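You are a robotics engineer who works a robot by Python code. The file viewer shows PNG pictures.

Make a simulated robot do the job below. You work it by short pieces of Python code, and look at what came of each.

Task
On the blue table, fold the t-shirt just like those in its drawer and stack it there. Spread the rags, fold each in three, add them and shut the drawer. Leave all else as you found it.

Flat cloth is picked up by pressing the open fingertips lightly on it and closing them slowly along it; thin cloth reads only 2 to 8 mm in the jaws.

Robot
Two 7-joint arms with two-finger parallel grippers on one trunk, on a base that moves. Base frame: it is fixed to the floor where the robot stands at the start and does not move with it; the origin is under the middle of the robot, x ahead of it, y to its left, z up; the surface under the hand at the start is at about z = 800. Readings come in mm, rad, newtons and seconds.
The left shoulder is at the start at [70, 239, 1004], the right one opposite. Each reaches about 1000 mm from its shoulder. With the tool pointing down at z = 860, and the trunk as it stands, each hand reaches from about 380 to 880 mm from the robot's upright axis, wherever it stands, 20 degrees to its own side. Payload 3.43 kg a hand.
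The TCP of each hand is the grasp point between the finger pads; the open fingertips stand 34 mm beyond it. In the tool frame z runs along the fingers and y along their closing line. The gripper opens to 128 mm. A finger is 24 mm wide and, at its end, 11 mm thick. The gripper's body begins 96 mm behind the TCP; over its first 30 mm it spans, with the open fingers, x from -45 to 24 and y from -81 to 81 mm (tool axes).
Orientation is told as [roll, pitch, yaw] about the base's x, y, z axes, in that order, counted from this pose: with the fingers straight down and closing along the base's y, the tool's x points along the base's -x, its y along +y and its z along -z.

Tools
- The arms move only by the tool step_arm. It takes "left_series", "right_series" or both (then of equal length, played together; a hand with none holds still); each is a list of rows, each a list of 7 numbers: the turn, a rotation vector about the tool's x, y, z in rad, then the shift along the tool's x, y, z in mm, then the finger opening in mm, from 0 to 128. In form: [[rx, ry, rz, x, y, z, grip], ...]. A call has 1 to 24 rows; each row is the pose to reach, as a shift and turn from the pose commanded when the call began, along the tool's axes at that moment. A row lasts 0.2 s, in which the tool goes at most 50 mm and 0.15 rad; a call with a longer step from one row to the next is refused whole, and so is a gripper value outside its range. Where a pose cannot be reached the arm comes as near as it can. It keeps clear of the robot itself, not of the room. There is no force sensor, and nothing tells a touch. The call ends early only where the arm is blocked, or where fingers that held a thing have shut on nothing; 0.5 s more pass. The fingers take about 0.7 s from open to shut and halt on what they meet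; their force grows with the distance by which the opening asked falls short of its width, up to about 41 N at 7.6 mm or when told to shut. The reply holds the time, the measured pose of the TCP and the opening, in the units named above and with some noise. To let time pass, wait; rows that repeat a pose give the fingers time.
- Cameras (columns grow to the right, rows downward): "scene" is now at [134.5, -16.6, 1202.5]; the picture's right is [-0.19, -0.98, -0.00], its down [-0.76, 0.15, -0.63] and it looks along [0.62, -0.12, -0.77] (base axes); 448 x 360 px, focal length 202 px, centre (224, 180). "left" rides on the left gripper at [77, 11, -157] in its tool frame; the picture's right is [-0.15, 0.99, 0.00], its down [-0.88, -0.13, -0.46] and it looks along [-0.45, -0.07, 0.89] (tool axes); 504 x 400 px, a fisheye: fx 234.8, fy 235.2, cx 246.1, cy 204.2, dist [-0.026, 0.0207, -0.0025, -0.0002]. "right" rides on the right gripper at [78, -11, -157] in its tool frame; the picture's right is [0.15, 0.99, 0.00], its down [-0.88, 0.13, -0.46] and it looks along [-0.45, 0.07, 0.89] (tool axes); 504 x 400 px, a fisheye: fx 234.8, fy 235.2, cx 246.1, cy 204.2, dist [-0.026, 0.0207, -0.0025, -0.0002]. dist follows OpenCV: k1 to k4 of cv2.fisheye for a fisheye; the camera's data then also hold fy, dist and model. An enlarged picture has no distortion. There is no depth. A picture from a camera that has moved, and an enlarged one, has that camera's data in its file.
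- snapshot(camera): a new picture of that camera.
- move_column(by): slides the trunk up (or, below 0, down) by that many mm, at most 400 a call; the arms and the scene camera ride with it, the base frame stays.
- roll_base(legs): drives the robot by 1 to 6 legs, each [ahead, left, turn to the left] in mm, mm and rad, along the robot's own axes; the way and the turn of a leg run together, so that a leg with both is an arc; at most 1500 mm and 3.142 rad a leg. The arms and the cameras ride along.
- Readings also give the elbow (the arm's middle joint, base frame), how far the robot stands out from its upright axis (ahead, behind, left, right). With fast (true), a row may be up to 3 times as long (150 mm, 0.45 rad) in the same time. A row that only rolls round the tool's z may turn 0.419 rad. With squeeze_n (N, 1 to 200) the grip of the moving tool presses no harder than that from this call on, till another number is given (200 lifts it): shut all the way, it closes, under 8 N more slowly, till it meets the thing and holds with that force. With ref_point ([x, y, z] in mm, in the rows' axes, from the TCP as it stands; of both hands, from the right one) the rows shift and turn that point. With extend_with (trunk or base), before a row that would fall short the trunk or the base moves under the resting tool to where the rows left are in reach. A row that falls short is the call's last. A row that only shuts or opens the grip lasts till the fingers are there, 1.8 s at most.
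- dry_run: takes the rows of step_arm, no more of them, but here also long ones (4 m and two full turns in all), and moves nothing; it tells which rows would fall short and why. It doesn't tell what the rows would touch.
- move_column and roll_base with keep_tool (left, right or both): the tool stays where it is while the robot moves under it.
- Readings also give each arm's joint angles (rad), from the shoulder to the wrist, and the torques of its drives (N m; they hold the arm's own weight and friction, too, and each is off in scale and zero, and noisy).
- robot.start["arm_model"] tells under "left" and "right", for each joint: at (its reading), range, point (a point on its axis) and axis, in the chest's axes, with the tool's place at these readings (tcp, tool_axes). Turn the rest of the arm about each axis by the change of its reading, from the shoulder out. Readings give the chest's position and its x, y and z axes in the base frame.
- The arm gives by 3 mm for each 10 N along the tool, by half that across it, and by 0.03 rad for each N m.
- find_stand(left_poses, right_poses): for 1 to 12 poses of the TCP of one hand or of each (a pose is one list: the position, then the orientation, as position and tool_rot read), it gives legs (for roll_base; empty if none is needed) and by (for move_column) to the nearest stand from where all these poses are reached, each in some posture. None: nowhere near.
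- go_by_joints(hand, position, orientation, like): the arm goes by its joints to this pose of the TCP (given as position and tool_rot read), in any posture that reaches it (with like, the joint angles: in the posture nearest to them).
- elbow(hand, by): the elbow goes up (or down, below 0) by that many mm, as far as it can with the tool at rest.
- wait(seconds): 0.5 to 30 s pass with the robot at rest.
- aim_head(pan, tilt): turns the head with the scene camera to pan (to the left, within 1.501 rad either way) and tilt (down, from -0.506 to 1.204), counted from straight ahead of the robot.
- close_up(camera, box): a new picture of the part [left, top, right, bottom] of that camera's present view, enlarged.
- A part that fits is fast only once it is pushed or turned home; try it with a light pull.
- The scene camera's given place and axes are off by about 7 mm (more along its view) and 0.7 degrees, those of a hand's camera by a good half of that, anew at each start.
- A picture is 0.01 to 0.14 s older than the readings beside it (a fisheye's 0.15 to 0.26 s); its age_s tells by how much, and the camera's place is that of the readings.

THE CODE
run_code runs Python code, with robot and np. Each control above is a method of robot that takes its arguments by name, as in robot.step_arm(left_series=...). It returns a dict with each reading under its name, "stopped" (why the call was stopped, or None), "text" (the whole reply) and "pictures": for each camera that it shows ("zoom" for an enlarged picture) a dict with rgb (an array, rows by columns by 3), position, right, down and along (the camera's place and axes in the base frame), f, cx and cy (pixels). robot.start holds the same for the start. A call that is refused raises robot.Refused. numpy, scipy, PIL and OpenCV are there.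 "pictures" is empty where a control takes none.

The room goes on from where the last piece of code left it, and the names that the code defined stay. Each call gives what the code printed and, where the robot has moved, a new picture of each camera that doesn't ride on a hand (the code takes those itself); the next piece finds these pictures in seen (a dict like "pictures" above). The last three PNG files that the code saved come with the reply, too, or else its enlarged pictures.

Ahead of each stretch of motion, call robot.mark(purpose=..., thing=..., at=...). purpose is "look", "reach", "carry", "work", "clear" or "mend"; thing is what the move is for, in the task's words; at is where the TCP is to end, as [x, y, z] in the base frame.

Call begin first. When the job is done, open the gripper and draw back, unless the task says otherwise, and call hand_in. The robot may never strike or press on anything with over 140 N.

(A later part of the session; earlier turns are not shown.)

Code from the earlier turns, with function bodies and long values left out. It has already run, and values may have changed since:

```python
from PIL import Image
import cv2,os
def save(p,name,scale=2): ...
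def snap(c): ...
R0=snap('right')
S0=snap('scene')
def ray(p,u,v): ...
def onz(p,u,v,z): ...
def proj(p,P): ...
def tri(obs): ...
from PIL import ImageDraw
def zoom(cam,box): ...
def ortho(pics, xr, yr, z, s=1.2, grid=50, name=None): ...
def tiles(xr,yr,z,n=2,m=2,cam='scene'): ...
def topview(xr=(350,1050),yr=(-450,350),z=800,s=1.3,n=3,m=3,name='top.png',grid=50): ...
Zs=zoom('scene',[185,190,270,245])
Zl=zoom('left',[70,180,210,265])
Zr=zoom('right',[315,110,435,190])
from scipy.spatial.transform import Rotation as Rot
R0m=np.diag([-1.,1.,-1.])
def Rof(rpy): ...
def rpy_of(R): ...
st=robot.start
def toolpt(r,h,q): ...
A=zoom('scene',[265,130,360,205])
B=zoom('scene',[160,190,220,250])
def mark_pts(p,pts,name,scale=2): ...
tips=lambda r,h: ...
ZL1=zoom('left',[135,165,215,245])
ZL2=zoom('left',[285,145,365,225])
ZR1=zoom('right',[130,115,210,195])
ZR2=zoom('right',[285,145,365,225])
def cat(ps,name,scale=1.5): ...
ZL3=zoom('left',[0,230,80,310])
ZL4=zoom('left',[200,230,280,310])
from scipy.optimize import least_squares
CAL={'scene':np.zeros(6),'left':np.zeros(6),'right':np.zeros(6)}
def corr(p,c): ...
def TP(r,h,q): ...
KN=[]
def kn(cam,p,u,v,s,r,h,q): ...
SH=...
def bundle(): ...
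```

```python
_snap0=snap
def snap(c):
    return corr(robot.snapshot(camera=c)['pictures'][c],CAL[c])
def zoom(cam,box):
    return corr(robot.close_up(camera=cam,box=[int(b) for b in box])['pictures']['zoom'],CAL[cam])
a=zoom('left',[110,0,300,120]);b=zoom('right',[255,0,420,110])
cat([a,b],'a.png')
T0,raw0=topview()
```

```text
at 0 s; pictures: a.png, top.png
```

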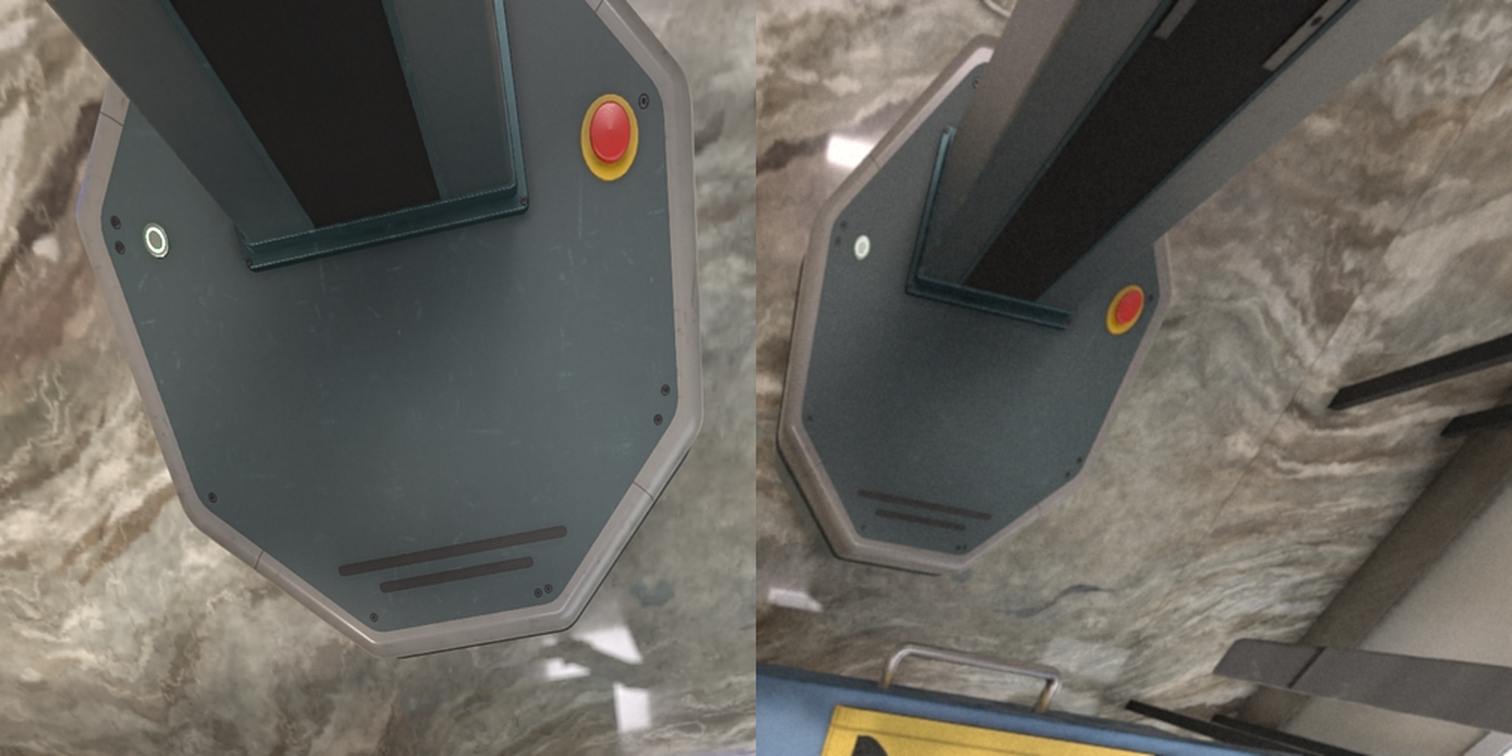

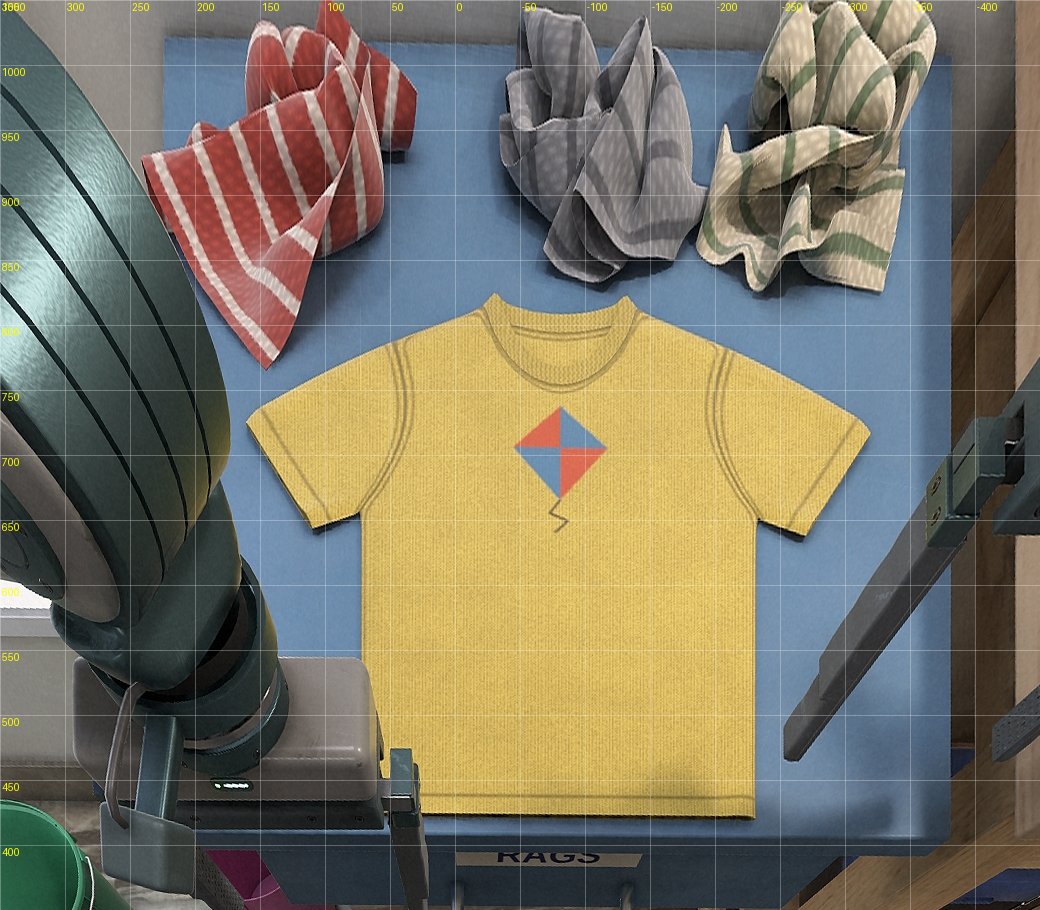

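```python
print(tri([(a,250/1.5,268/1.5),(b,(908-756)/1.5,291/1.5)]),tri([(a,528/1.5,208/1.5),(b,(1064-756)/1.5,329/1.5)]))
print('carriage?',[onz(b,(1160-756)/1.5,37/1.5,z).round() for z in (500,600,700,800)])
# arm model FK
AM=st['arm_model']
def fk(h,q):
    m=AM[h];T=np.eye(4);pts=[]
    for i in range(7):
        ax=np.array(m['axis'][i]);ax/=np.linalg.norm(ax);p=np.array(m['point'][i])
        pts.append((T@np.r_[p,1])[:3])
        Ri=Rot.from_rotvec(ax*(q[i]-m['at'][i])).as_matrix();Ti=np.eye(4);Ti[:3,:3]=Ri;Ti[:3,3]=p-Ri@p;T=T@Ti
    return (T@np.r_[m['tcp'],1])[:3],T[:3,:3]@np.array(m['tool_axes']).T,np.array(pts)
print(fk('left',st['left_joint angles']))
for h in ('left','right'):
    pts=np.array(AM[h]['point']);print(np.linalg.norm(np.diff(pts,axis=0),axis=1),np.linalg.norm(pts[1]-pts[3]),np.linalg.norm(pts[5]-pts[3]),np.linalg.norm(pts[5]-AM[h]['tcp']))
import inspect
print([m for m in dir(robot) if not m.startswith('_')])
```

```text
(array([ -47.6, -122.1,  277.3]), [2.1, 2.1]) (array([-50.9, 125.3, 266.5]), [1.5, 1.5])
carriage? [array([-99., -17., 500.]), array([-16., -70., 600.]), array([  68., -123.,  700.]), array([ 151., -176.,  800.])]
(array([ 342.27945475,   98.55552096, -170.27867365]), array([[-1.00000234e+00, -5.19435478e-04,  4.70436293e-03],
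       [-5.12564882e-04,  9.99998818e-01,  1.46203359e-03],
       [-4.70511681e-03,  1.46062622e-03, -1.00000139e+00]]), array([[ 6.65000000e+01,  1.64300000e+02,  4.00000000e-01],
       [ 6.64999871e+01,  2.40400000e+02,  3.99999999e-01],
       [ 1.82095578e+02,  2.93017614e+02, -1.94790342e+01],
       [ 4.65987892e+02,  3.88848026e+02, -5.39578131e+01],
       [ 4.45826208e+02,  2.86604877e+02, -1.14432869e+01],
       [ 3.41196425e+02,  9.82104700e+01,  6.57216399e+01],
       [ 3.41369165e+02,  9.82908741e+01,  1.07216063e+01]]))
[ 76.1        128.55399644 301.60752643 112.55061084 228.89794669
  55.00036364] 429.6302712798529 338.1808244120296 236.00305082773824
[ 76.20006562 128.49692603 301.62170015 112.55669682 228.90784172
  55.00118181] 429.59482073228025 338.20096096847504 236.00519062088443
['Refused', 'start']
at 0 s; pictures: none, as the robot has not moved
```

```python
S0=snap('scene');L0=snap('left');R0=snap('right')
print('wood corner',tri([(S0,930/2.5,415/2.5),(R0,245/2,250/2)]))
print('bottle',tri([(S0,975/2.5,335/2.5),(R0,90/2,398/2)]))
a=zoom('left',[20,0,180,90]);b=zoom('left',[320,0,480,90]);c=zoom('right',[40,0,200,90]);d=zoom('right',[200,0,360,90])
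cat([a,b],'a.png');cat([c,d],'b.png')
e=zoom('scene',[300,0,448,170]);save(e,'c.png')
ortho([L0,a,b],(-900,600),(-900,900),0,s=.5,grid=100,name='f1.png');ortho([R0,c,d],(-900,600),(-900,900),0,s=.5,grid=100,name='f2.png')
cat([np.array(Image.open('f1.png')),np.array(Image.open('f2.png'))],'a.png',1);os.remove('f1.png');os.remove('f2.png')
```

```text
wood corner (array([ 385.2, -403. ,  874.5]), [1.6, 1.6])
bottle (array([ 447.8, -479.4,  904.2]), [0.3, 0.3])
at 0 s; pictures: b.png, c.png, a.png
```

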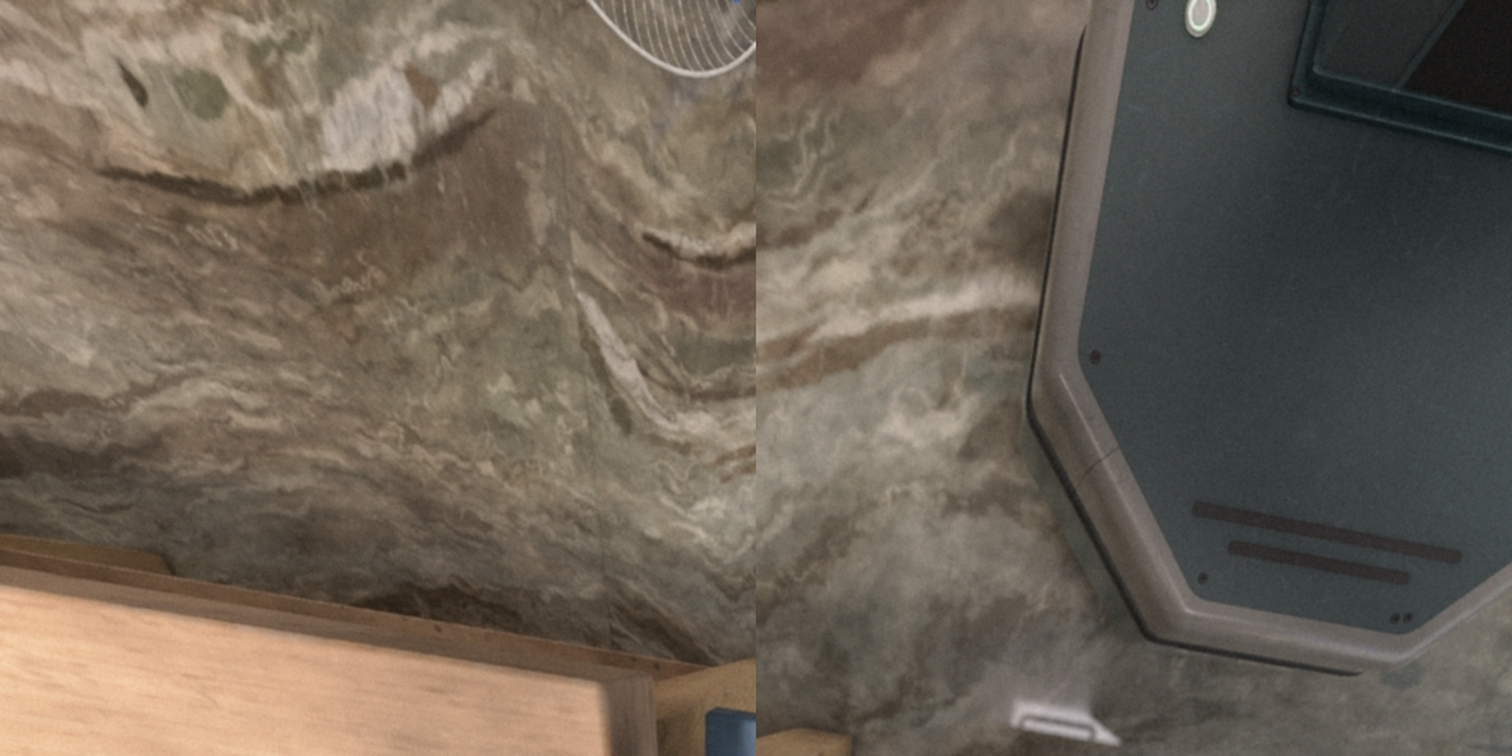

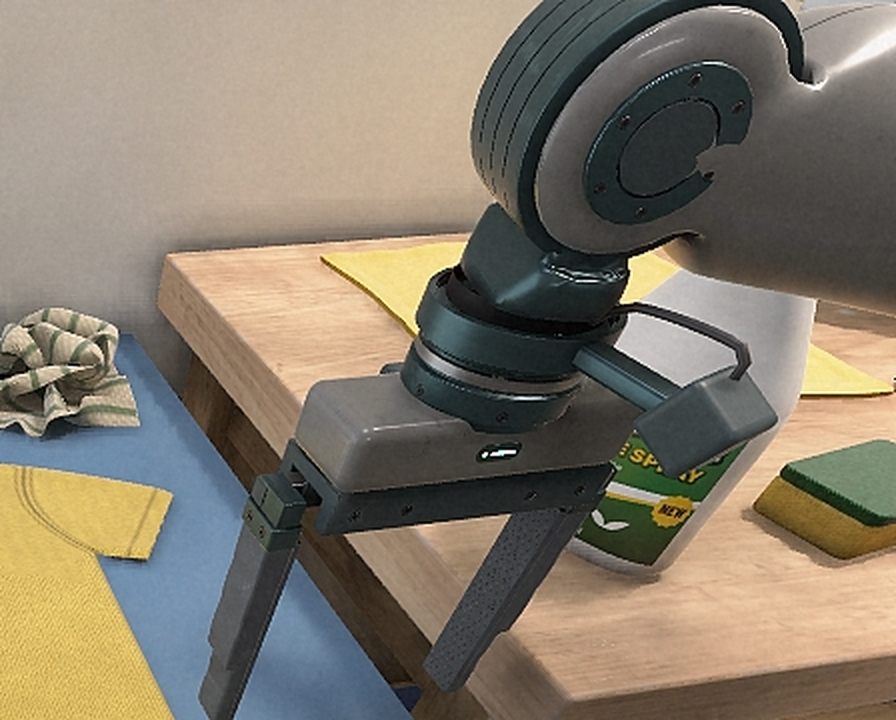

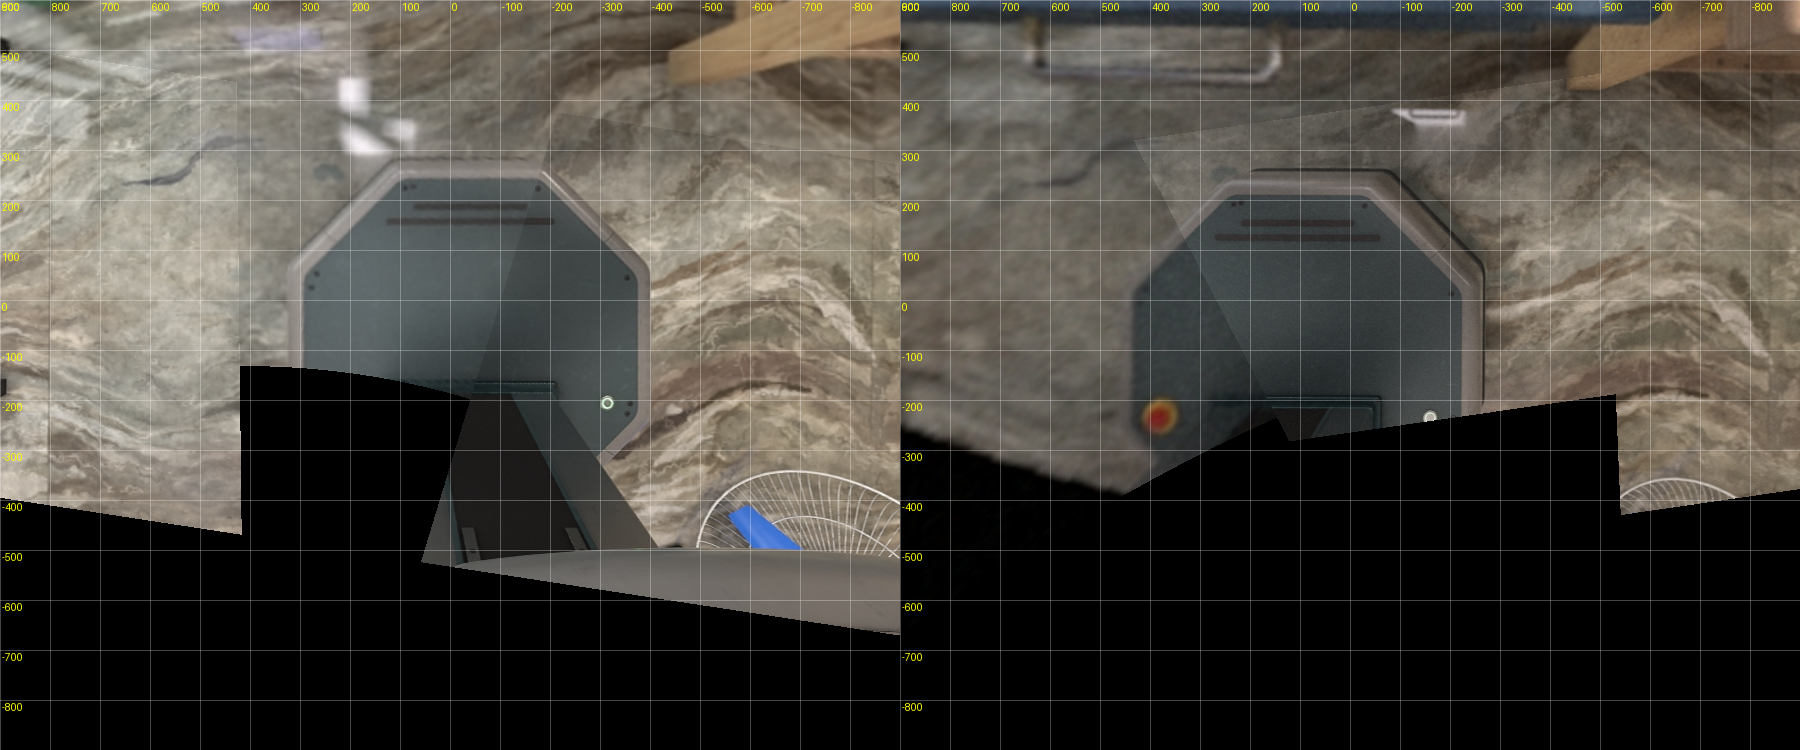

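```python
a=zoom('left',[30,0,230,20]);b=zoom('left',[230,0,430,20]);c=zoom('right',[90,0,290,20]);d=zoom('right',[200,0,400,20])
cat([a,b],'a.png');cat([c,d],'b.png')
```

```text
at 0 s; pictures: a.png, b.png
```

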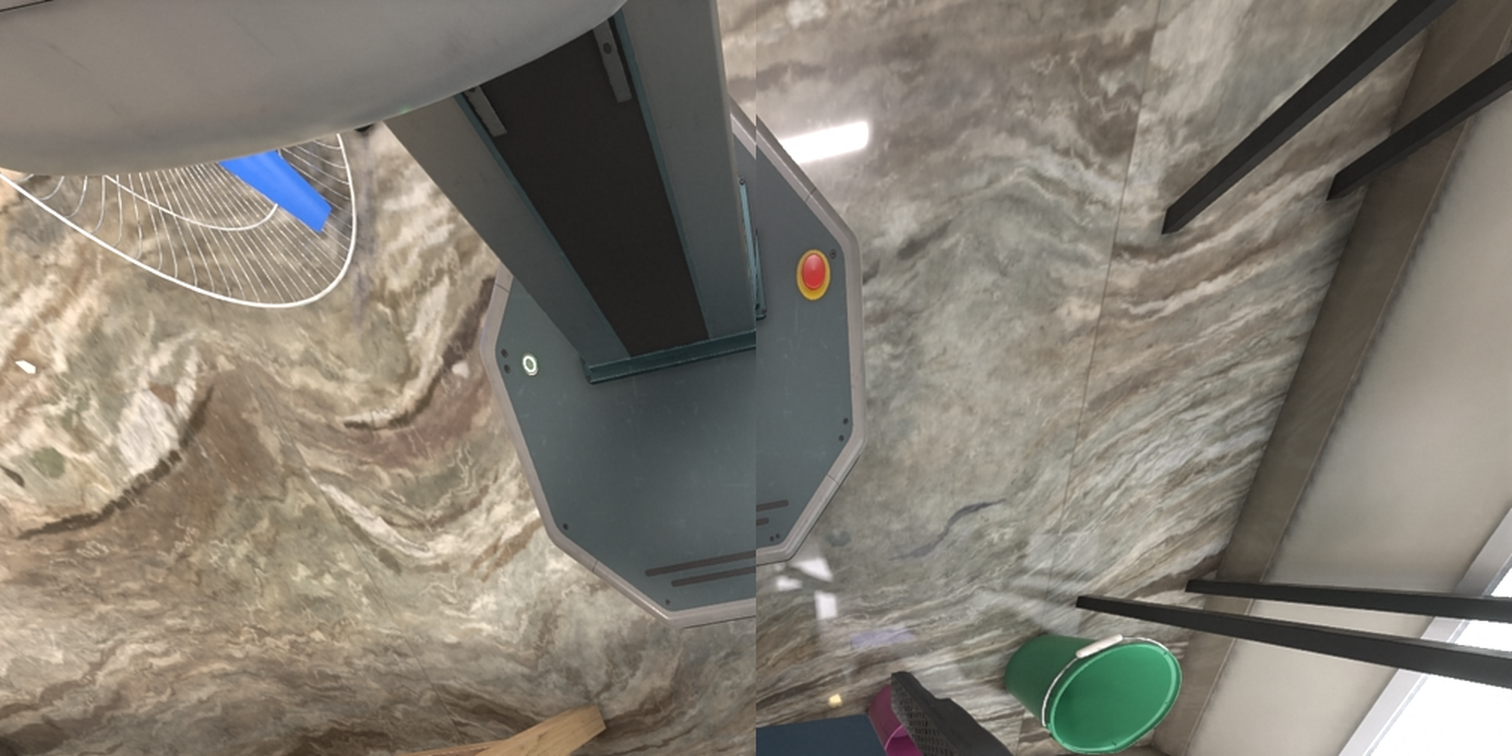

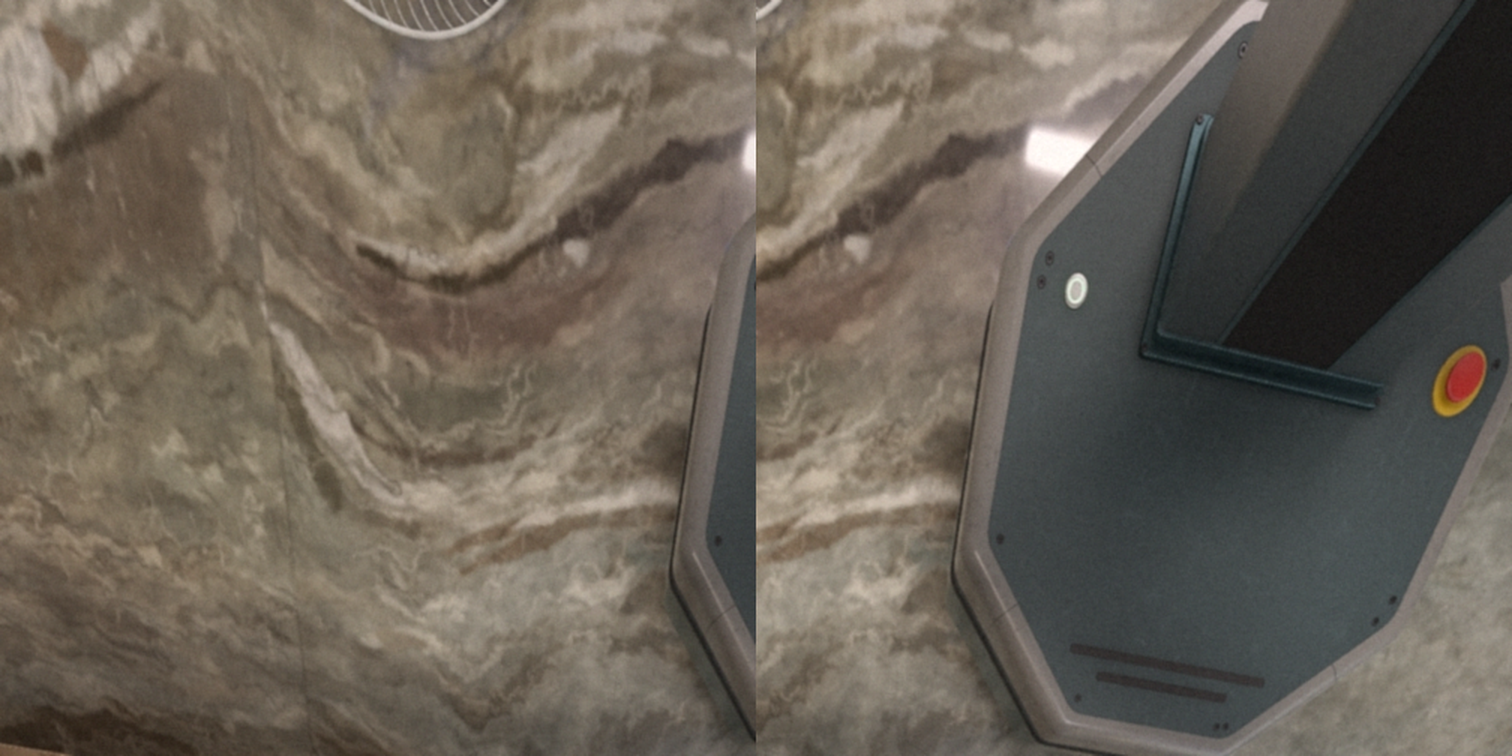

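```python
from scipy.spatial.transform import Slerp
CUR={'r':st};CMD={}
def sync(r,hands=('left','right')):
    for h in hands:
        g=CMD[h][2] if h in CMD else r[h+'_grip_width']
        CMD[h]=(np.array(r[h+'_position'],float),Rof(r[h+'_tool_rot']),g)
sync(st)
def show(r):
    CUR['r']=r
    print('t',r['time_s'],'stopped',r['stopped'],'base',r['robot x, y, heading'],'chest z',r['chest position'][2])
    for h in('left','right'):
        print(' ',h,r[h+'_position'],r[h+'_tool_rot'],'w',r[h+'_grip_width'],'elb',r[h+'_elbow'],'q',np.round(r[h+'_joint angles'],2).tolist(),'dev',(np.array(r[h+'_position'])-CMD[h][0]).round(1).tolist())
def Rz(a): return Rot.from_euler('z',a,degrees=True).as_matrix()
def Ry(a): return Rot.from_euler('y',a,degrees=True).as_matrix()
def Rx(a): return Rot.from_euler('x',a,degrees=True).as_matrix()
def ori(yaw=0,fwd=0,left=0):
    # yaw about the vertical; then fingers lean so that tips point ahead (+x) by fwd deg, to the left (+y) by left deg
    return Rx(left)@Ry(-fwd)@Rz(yaw)@R0m
def P(p,R,g): return (np.array(p,float),R,float(g))
def rel(c,p):
    return list(Rot.from_matrix(c[1].T@p[1]).as_rotvec())+list(c[1].T@(p[0]-c[0]))+[float(np.clip(p[2],0,128))]
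def need(a,b,v=45,w=0.14):
    return max(np.linalg.norm(b[0]-a[0])/v,Rot.from_matrix(a[1].T@b[1]).magnitude()/w)
def lerp(a,b,t):
    return (a[0]+(b[0]-a[0])*t,a[1]@Rot.from_rotvec(Rot.from_matrix(a[1].T@b[1]).as_rotvec()*t).as_matrix(),a[2]+(b[2]-a[2])*t)
def line(a,b,n=None,v=45):
    n=n or max(1,int(np.ceil(need(a,b,v))));return [lerp(a,b,(i+1)/n) for i in range(n)]
def dense(ws,rnd=40):
    # polyline with rounded corners
    out=[ws[0]]
    for i in range(1,len(ws)-1):
        a,b,c=ws[i-1:i+2];la=np.linalg.norm(b[0]-a[0]);lc=np.linalg.norm(c[0]-b[0])
        s=lerp(b,a,min(.5,rnd/max(la,1e-6)));e=lerp(b,c,min(.5,rnd/max(lc,1e-6)))
        out+=line(out[-1],s,20)+[lerp(lerp(s,b,t),lerp(b,e,t),t) for t in np.linspace(0,1,13)[1:]]
    return out+line(out[-1],ws[-1],20)
def path(a,ws,n=None,v=45,rnd=40,w=0.14):
    D=dense([a]+list(ws),rnd);s=np.r_[0,np.cumsum([need(D[i],D[i+1],v,w)+1e-6 for i in range(len(D)-1)])]
    n=n or max(1,int(np.ceil(s[-1])));out=[]
    for t in np.linspace(0,s[-1],n+1)[1:]:
        i=min(np.searchsorted(s,t,side='right')-1,len(D)-2);out.append(lerp(D[i],D[i+1],(t-s[i])/(s[i+1]-s[i])))
    return out
def both(wl,wr,v=45,rnd=40):
    n=max(len(path(CMD['left'],wl,v=v,rnd=rnd)),len(path(CMD['right'],wr,v=v,rnd=rnd)))
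    return dict(left=path(CMD['left'],wl,n,v,rnd),right=path(CMD['right'],wr,n,v,rnd))
def dry(left=None,right=None):
    kw={}
    for h,s in(('left',left),('right',right)):
        if s:
            idx=np.unique(np.linspace(0,len(s)-1,min(24,len(s))).round().astype(int));kw[h+'_series']=[rel(CMD[h],s[i]) for i in idx]
    r=robot.dry_run(**kw);print('DRY',r['text']);return r
def run(left=None,right=None,quiet=False,**kw):
    S={h:s for h,s in(('left',left),('right',right)) if s};n=max(len(s) for s in S.values())
    S={h:s+[s[-1]]*(n-len(s)) for h,s in S.items()};k=int(np.ceil(n/24));cuts=np.linspace(0,n,k+1).round().astype(int)
    for i,j in zip(cuts[:-1],cuts[1:]):
        r=robot.step_arm(**{h+'_series':[rel(CMD[h],p) for p in s[i:j]] for h,s in S.items()},**kw)
        for h,s in S.items(): CMD[h]=s[j-1]
        CUR['r']=r
        if r['stopped']:
            print('STOPPED',r['text']);sync(r,S.keys());show(r);raise RuntimeError('stopped')
        extra=[l for l in r['text'].split('\n') if not any(l.startswith(k) for k in r.keys())]
        if extra: print('NOTE',extra)
    if not quiet: show(r)
    return r
def base(legs,**kw):
    r=robot.roll_base(legs=legs,**kw);sync(r);show(r);return r
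def column(by,**kw):
    r=robot.move_column(by=by,**kw);sync(r);show(r);return r
robot.mark(purpose='reach',thing='drawer handle',at=[374,-78,717])
r=base([[-280,0,0]]);print(r['text'])
RH=ori(-90,45);print(RH.round(2))
bar=np.array([387.5,-78,704.]);G=bar-18*RH[:,2]
pl=path(CMD['left'],[P(G-70*RH[:,2],RH,32),P(G,RH,32),P(G-[280,0,0],RH,0)],rnd=1)
d=dry(left=pl);print({k:v for k,v in d.items() if k!='text'})
```

```text
t 5.9 stopped stopped in leg 1: the robot was blocked (the scanner: something stands in the base's way); the commanded pose is now the measured one base [-193.1, -2.5, 0.005] chest z 1003.4
  left [156.3, 97.4, 830.9] [0.003, 0.004, 0.003] w 128.0 elb [277.0, 389.0, 948.0] q [1.4, 0.42, -1.13, 2.5, 1.77, -1.92, 2.08] dev [0.0, 0.0, 0.0]
  right [240.7, -294.0, 889.8] [0.005, 0.002, 0.0] w 128.0 elb [104.0, -600.0, 1070.0] q [1.85, 1.07, -1.5, 2.3, 1.88, -1.71, 1.25] dev [0.0, 0.0, 0.0]
time_s: 5.9
left_position: [156.3, 97.4, 830.9]
left_tool_rot: [0.003, 0.004, 0.003]
left_grip_width: 128.0
left_joint angles: [1.398, 0.421, -1.133, 2.498, 1.773, -1.918, 2.077]
left_joint torques: [14.17, 0.73, 5.51, -1.93, -0.12, -0.06, 0.25]
left_elbow: [277.0, 389.0, 948.0]
right_position: [240.7, -294.0, 889.8]
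right_tool_rot: [0.005, 0.002, 0.0]
right_grip_width: 128.0
right_joint angles: [1.848, 1.073, -1.501, 2.295, 1.881, -1.709, 1.253]
right_joint torques: [17.45, -4.4, 6.97, -2.7, 0.12, -0.12, 0.03]
right_elbow: [104.0, -600.0, 1070.0]
trunk travel left (down, up): [-484.0, 456.0]
robot x, y, heading: [-193.1, -2.5, 0.005]
stands out: [540.0, 300.0, 470.0, 670.0]
chest position: [-188.1, -1.2, 1003.4]
chest axes: [[1.0, 0.0032, -0.0035], [-0.0032, 1.0, 0.001], [0.0035, -0.0009, 1.0]]
head pan, tilt: [-0.19, 0.881]
stopped in leg 1: the robot was blocked (the scanner: something stands in the base's way); the commanded pose is now the measured one
[[-0.    0.71  0.71]
 [ 1.    0.    0.  ]
 [-0.    0.71 -0.71]]
DRY left hand would fall short: row 20, 21 (row 20: the arm would meet the robot's body; short by 22.0 mm and 0.0 rad; the last pose is in reach with the trunk moved by 150.0 mm; with extend_with the robot looks for a place from which the rows are in reach)
{'stopped': None, 'left hand would fall short': "row 20, 21 (row 20: the arm would meet the robot's body; short by 22.0 mm and 0.0 rad; the last pose is in reach with the trunk moved by 150.0 mm; with extend_with the robot looks for a place from which the rows are in reach)", 'pictures': {}}
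at 6 s; pictures: scene
```

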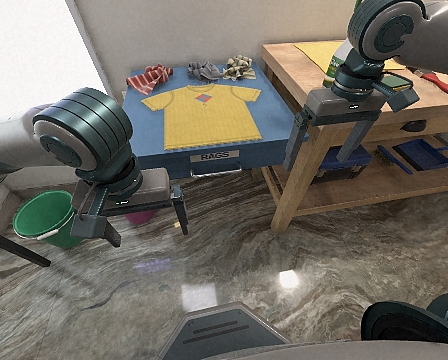

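```python
a1=zoom('left',[30,0,230,20]);b1=zoom('left',[200,0,400,20]);c1=zoom('right',[130,0,330,10]);d1=zoom('right',[20,0,220,20])
cat([a1,b1],'a.png');cat([c1,d1],'b.png')
S1=snap('scene');e=zoom('scene',[270,0,448,150]);save(e,'c.png')
```

```text
at 6 s; pictures: a.png, b.png, c.png
```

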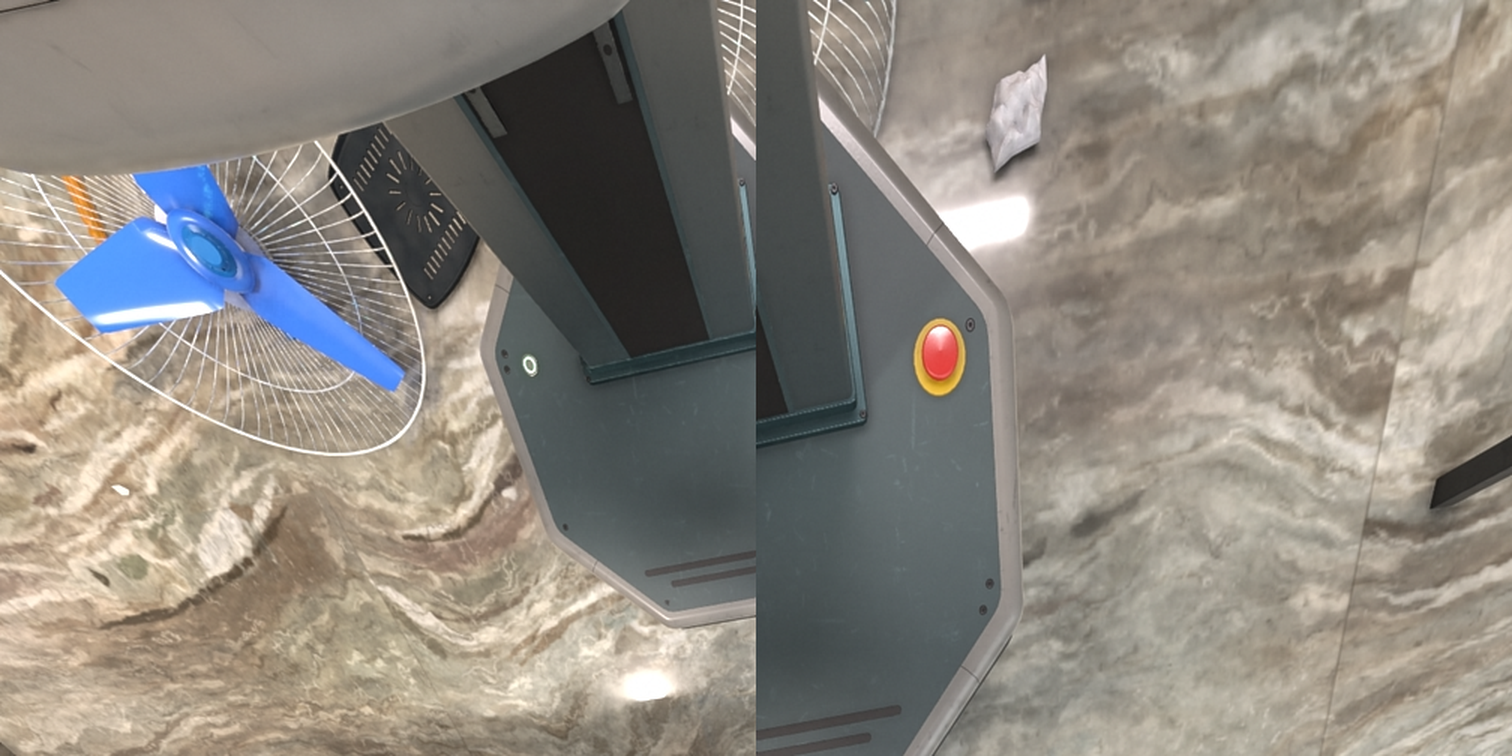

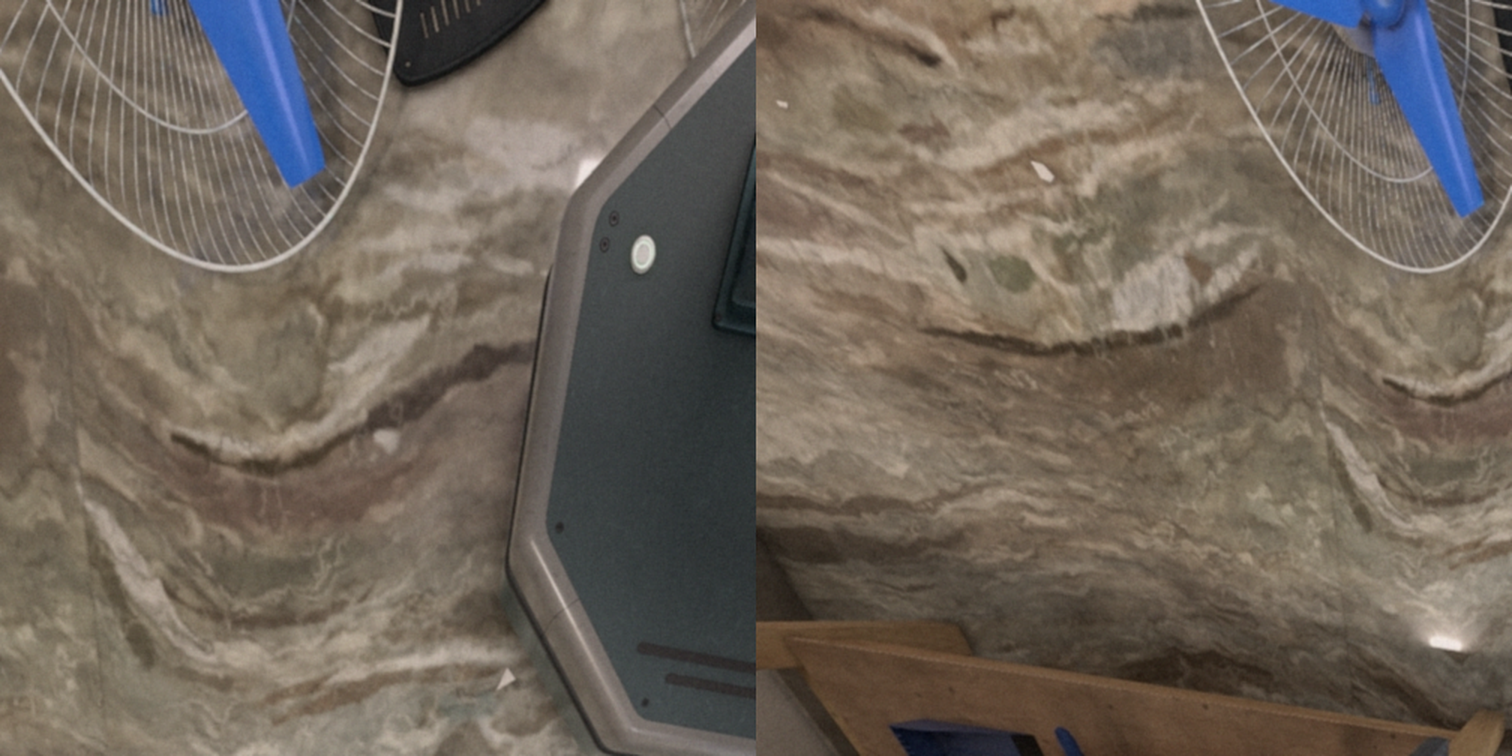

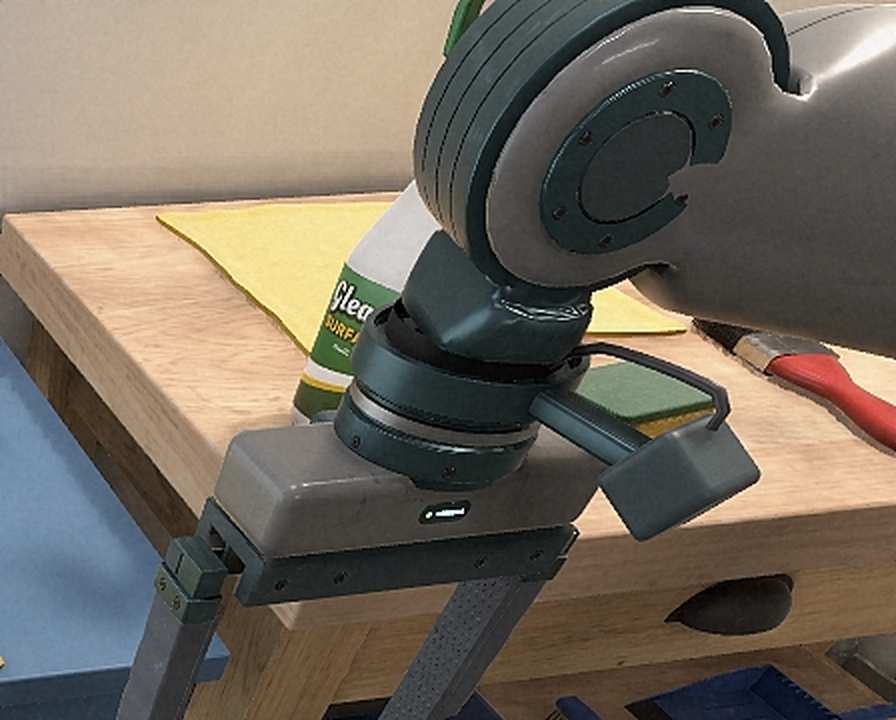

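```python
robot.mark(purpose='reach',thing='drawer handle',at=[374,-78,717])
r=column(240,keep_tool='both')
pl=path(CMD['left'],[P(G-70*RH[:,2],RH,32),P(G,RH,32),P(G-[330,0,0],RH,0)],rnd=1)
d=dry(left=pl)
```

```text
t 10.0 stopped None base [-193.1, -2.5, 0.005] chest z 1241.5
  left [156.3, 97.2, 830.4] [0.002, 0.004, 0.003] w 128.0 elb [192.0, 430.0, 1020.0] q [0.95, 0.53, -1.51, 2.38, 1.01, -1.77, 1.77] dev [0.0, 0.0, 0.0]
  right [240.5, -294.3, 889.1] [0.004, 0.002, 0.0] w 128.0 elb [110.0, -598.9, 1198.0] q [1.41, 1.07, -1.76, 2.3, 1.29, -1.38, 1.27] dev [0.0, 0.0, 0.0]
DRY left hand would fall short: row 22 (row 22: the arm would meet the robot's body; short by 35.0 mm and 0.0 rad; another posture of the arm reaches the last pose; with extend_with the robot looks for a place from which the rows are in reach)
at 10 s; pictures: scene
```

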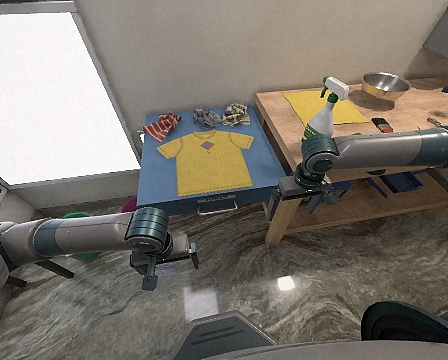

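```python
r=run(left=path(CMD['left'],[P(G-65*RH[:,2],RH,34)]))
L1=snap('left');S1=snap('scene');Zs1=zoom('scene',[180,180,255,235])
pts=[[385.9,-155.7,704.8],[389,-.2,702.7],[423.1,1.2,736.3],[422.6,-159,734.8],[419.4,-230.6,801.2],[424.5,70.9,798.8],bar]
mark_pts(L1,pts,'a.png');mark_pts(Zs1,pts+tips(r,'left'),'b.png')
```

```text
t 13.9 stopped None base [-193.1, -2.5, 0.005] chest z 1243.3
  left [327.9, -76.7, 764.3] [0.789, 0.003, -1.567] w 34.1 elb [282.0, 181.0, 1112.0] q [1.3, -0.08, -2.24, 1.83, 0.44, -1.55, 0.74] dev [-0.9, 1.3, 1.6]
  right [240.7, -294.0, 890.0] [0.004, 0.002, 0.0] w 128.0 elb [111.0, -599.0, 1200.0] q [1.41, 1.07, -1.76, 2.31, 1.29, -1.38, 1.28] dev [0.2, 0.3, 0.9]
at 14 s; pictures: scene, a.png, b.png
```

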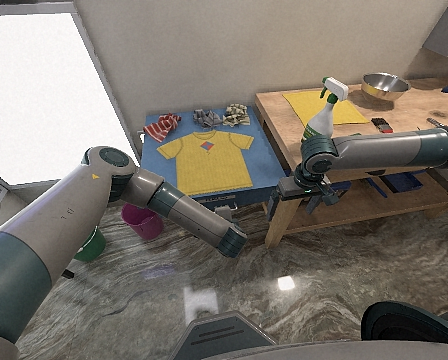

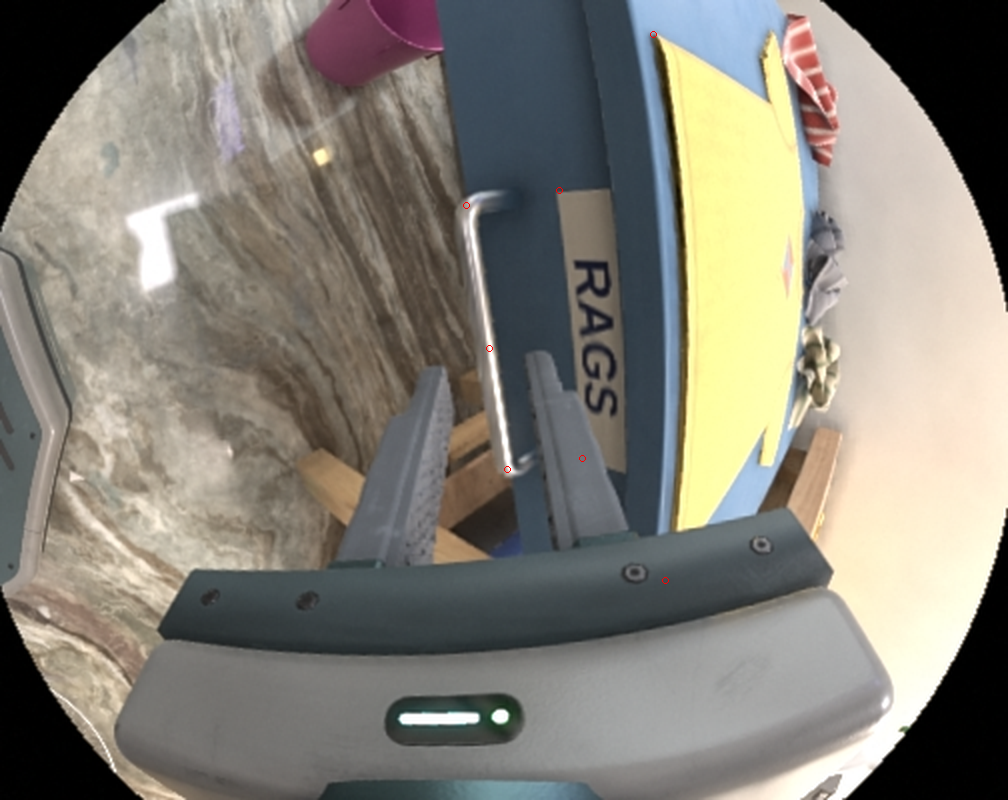

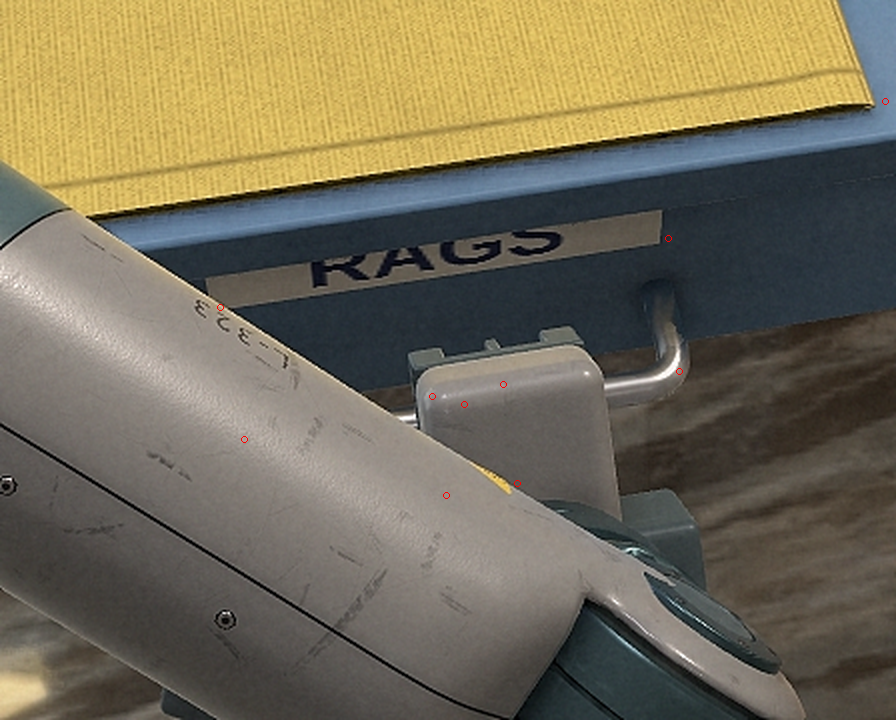

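```python
G=np.array([374.,-78,716.5])
r=run(left=line(CMD['left'],P(G,RH,34),3)+[P(G,RH,0)])
print(r['left_joint torques'])
robot.mark(purpose='work',thing='drawer',at=[G[0]-220,-78,716])
r=run(left=path(CMD['left'],[P(G-[220,0,0],RH,0)],n=10));print(r['left_joint torques'])
L2=snap('left');save(L2,'a.png');save(zoom('scene',[130,150,300,290]),'b.png')
```

```text
t 15.4 stopped None base [-193.1, -2.6, 0.005] chest z 1243.1
  left [373.0, -77.0, 717.9] [0.785, 0.002, -1.571] w 11.5 elb [271.0, 195.0, 1077.0] q [1.22, -0.04, -2.22, 1.63, 0.37, -1.4, 0.63] dev [-1.0, 1.0, 1.4]
  right [240.6, -294.2, 890.0] [0.004, 0.002, 0.0] w 128.0 elb [111.0, -599.0, 1200.0] q [1.41, 1.07, -1.76, 2.31, 1.29, -1.38, 1.28] dev [0.1, 0.1, 0.9]
[15.64, -1.86, 5.22, 3.25, -0.53, -0.51, 0.2]
t 17.9 stopped None base [-193.1, -2.5, 0.005] chest z 1243.6
  left [154.1, -74.7, 717.8] [0.792, 0.002, -1.569] w 11.8 elb [216.0, 145.0, 996.0] q [0.99, -0.17, -2.32, 1.95, 0.27, -1.93, 0.86] dev [0.1, 3.3, 1.3]
  right [240.6, -293.8, 890.2] [0.004, 0.002, 0.0] w 128.0 elb [111.0, -598.0, 1200.0] q [1.41, 1.07, -1.76, 2.3, 1.29, -1.38, 1.27] dev [0.1, 0.5, 1.1]
[9.1, -11.19, 5.74, 7.65, -1.04, 0.15, 0.12]
at 18 s; pictures: scene, a.png, b.png
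```

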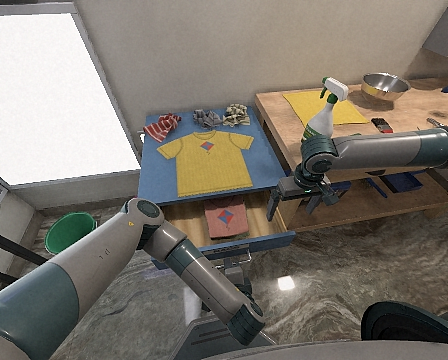

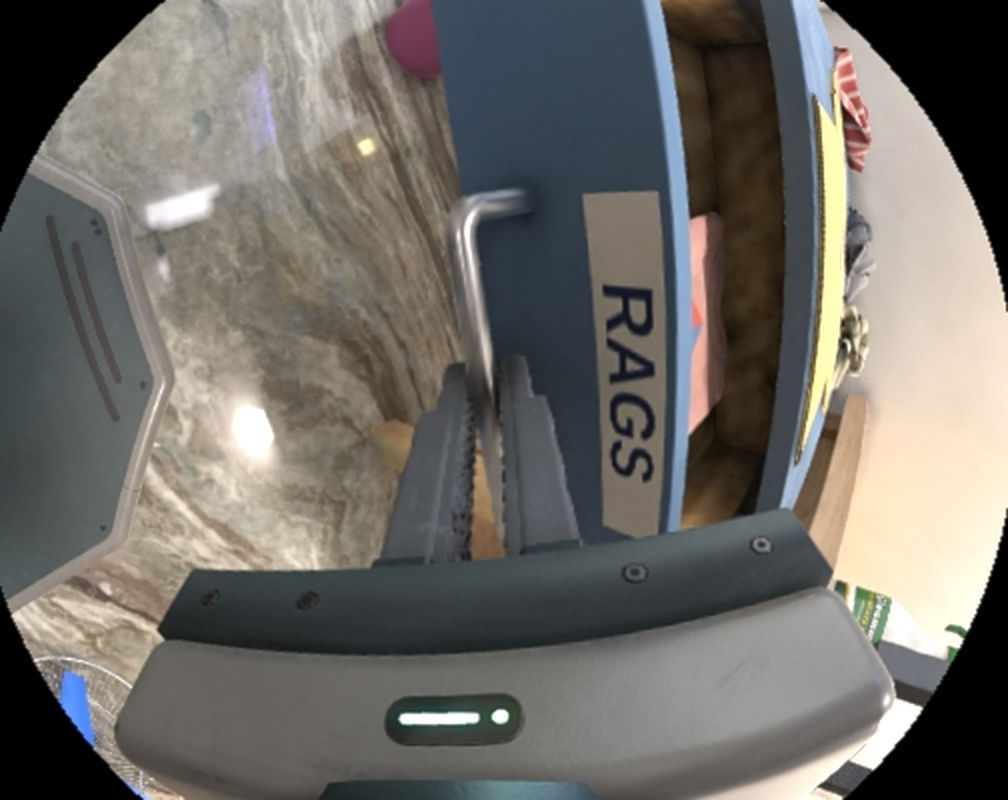

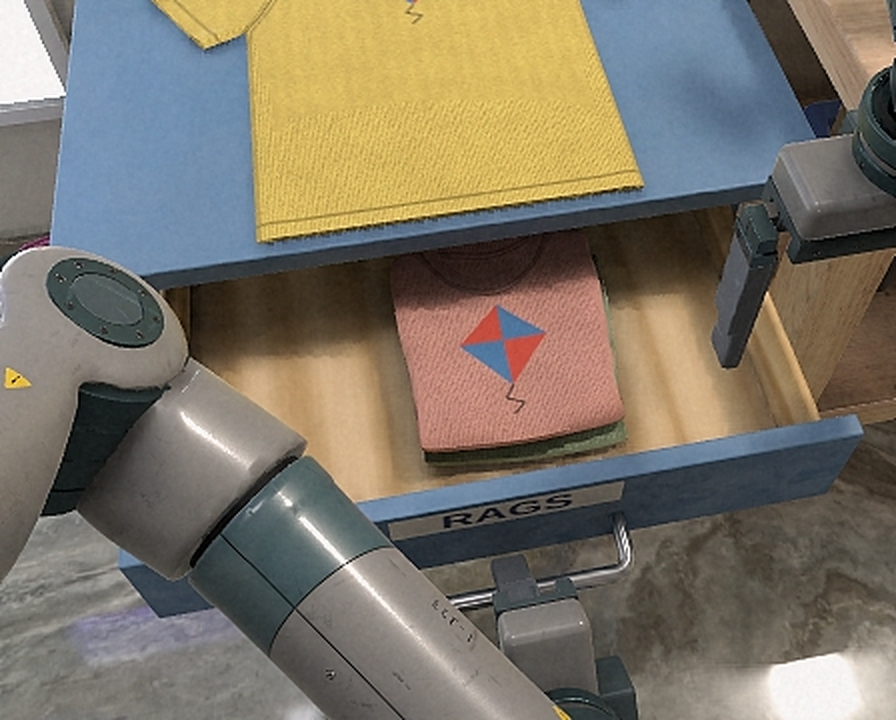

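```python
Zd=zoom('scene',[130,150,300,290]);Zl2=zoom('left',[320,0,420,280]);R2=snap('right')
save(Zl2,'a.png');save(R2,'b.png')
d=dry(left=line(CMD['left'],P(G-[340,0,0],RH,0),12))
pics,raw=topview((100,560),(-400,250),700,s=1.6,n=2,m=3)
```

```text
DRY every row is in reach
at 18 s; pictures: scene, a.png, b.png, top.png
```

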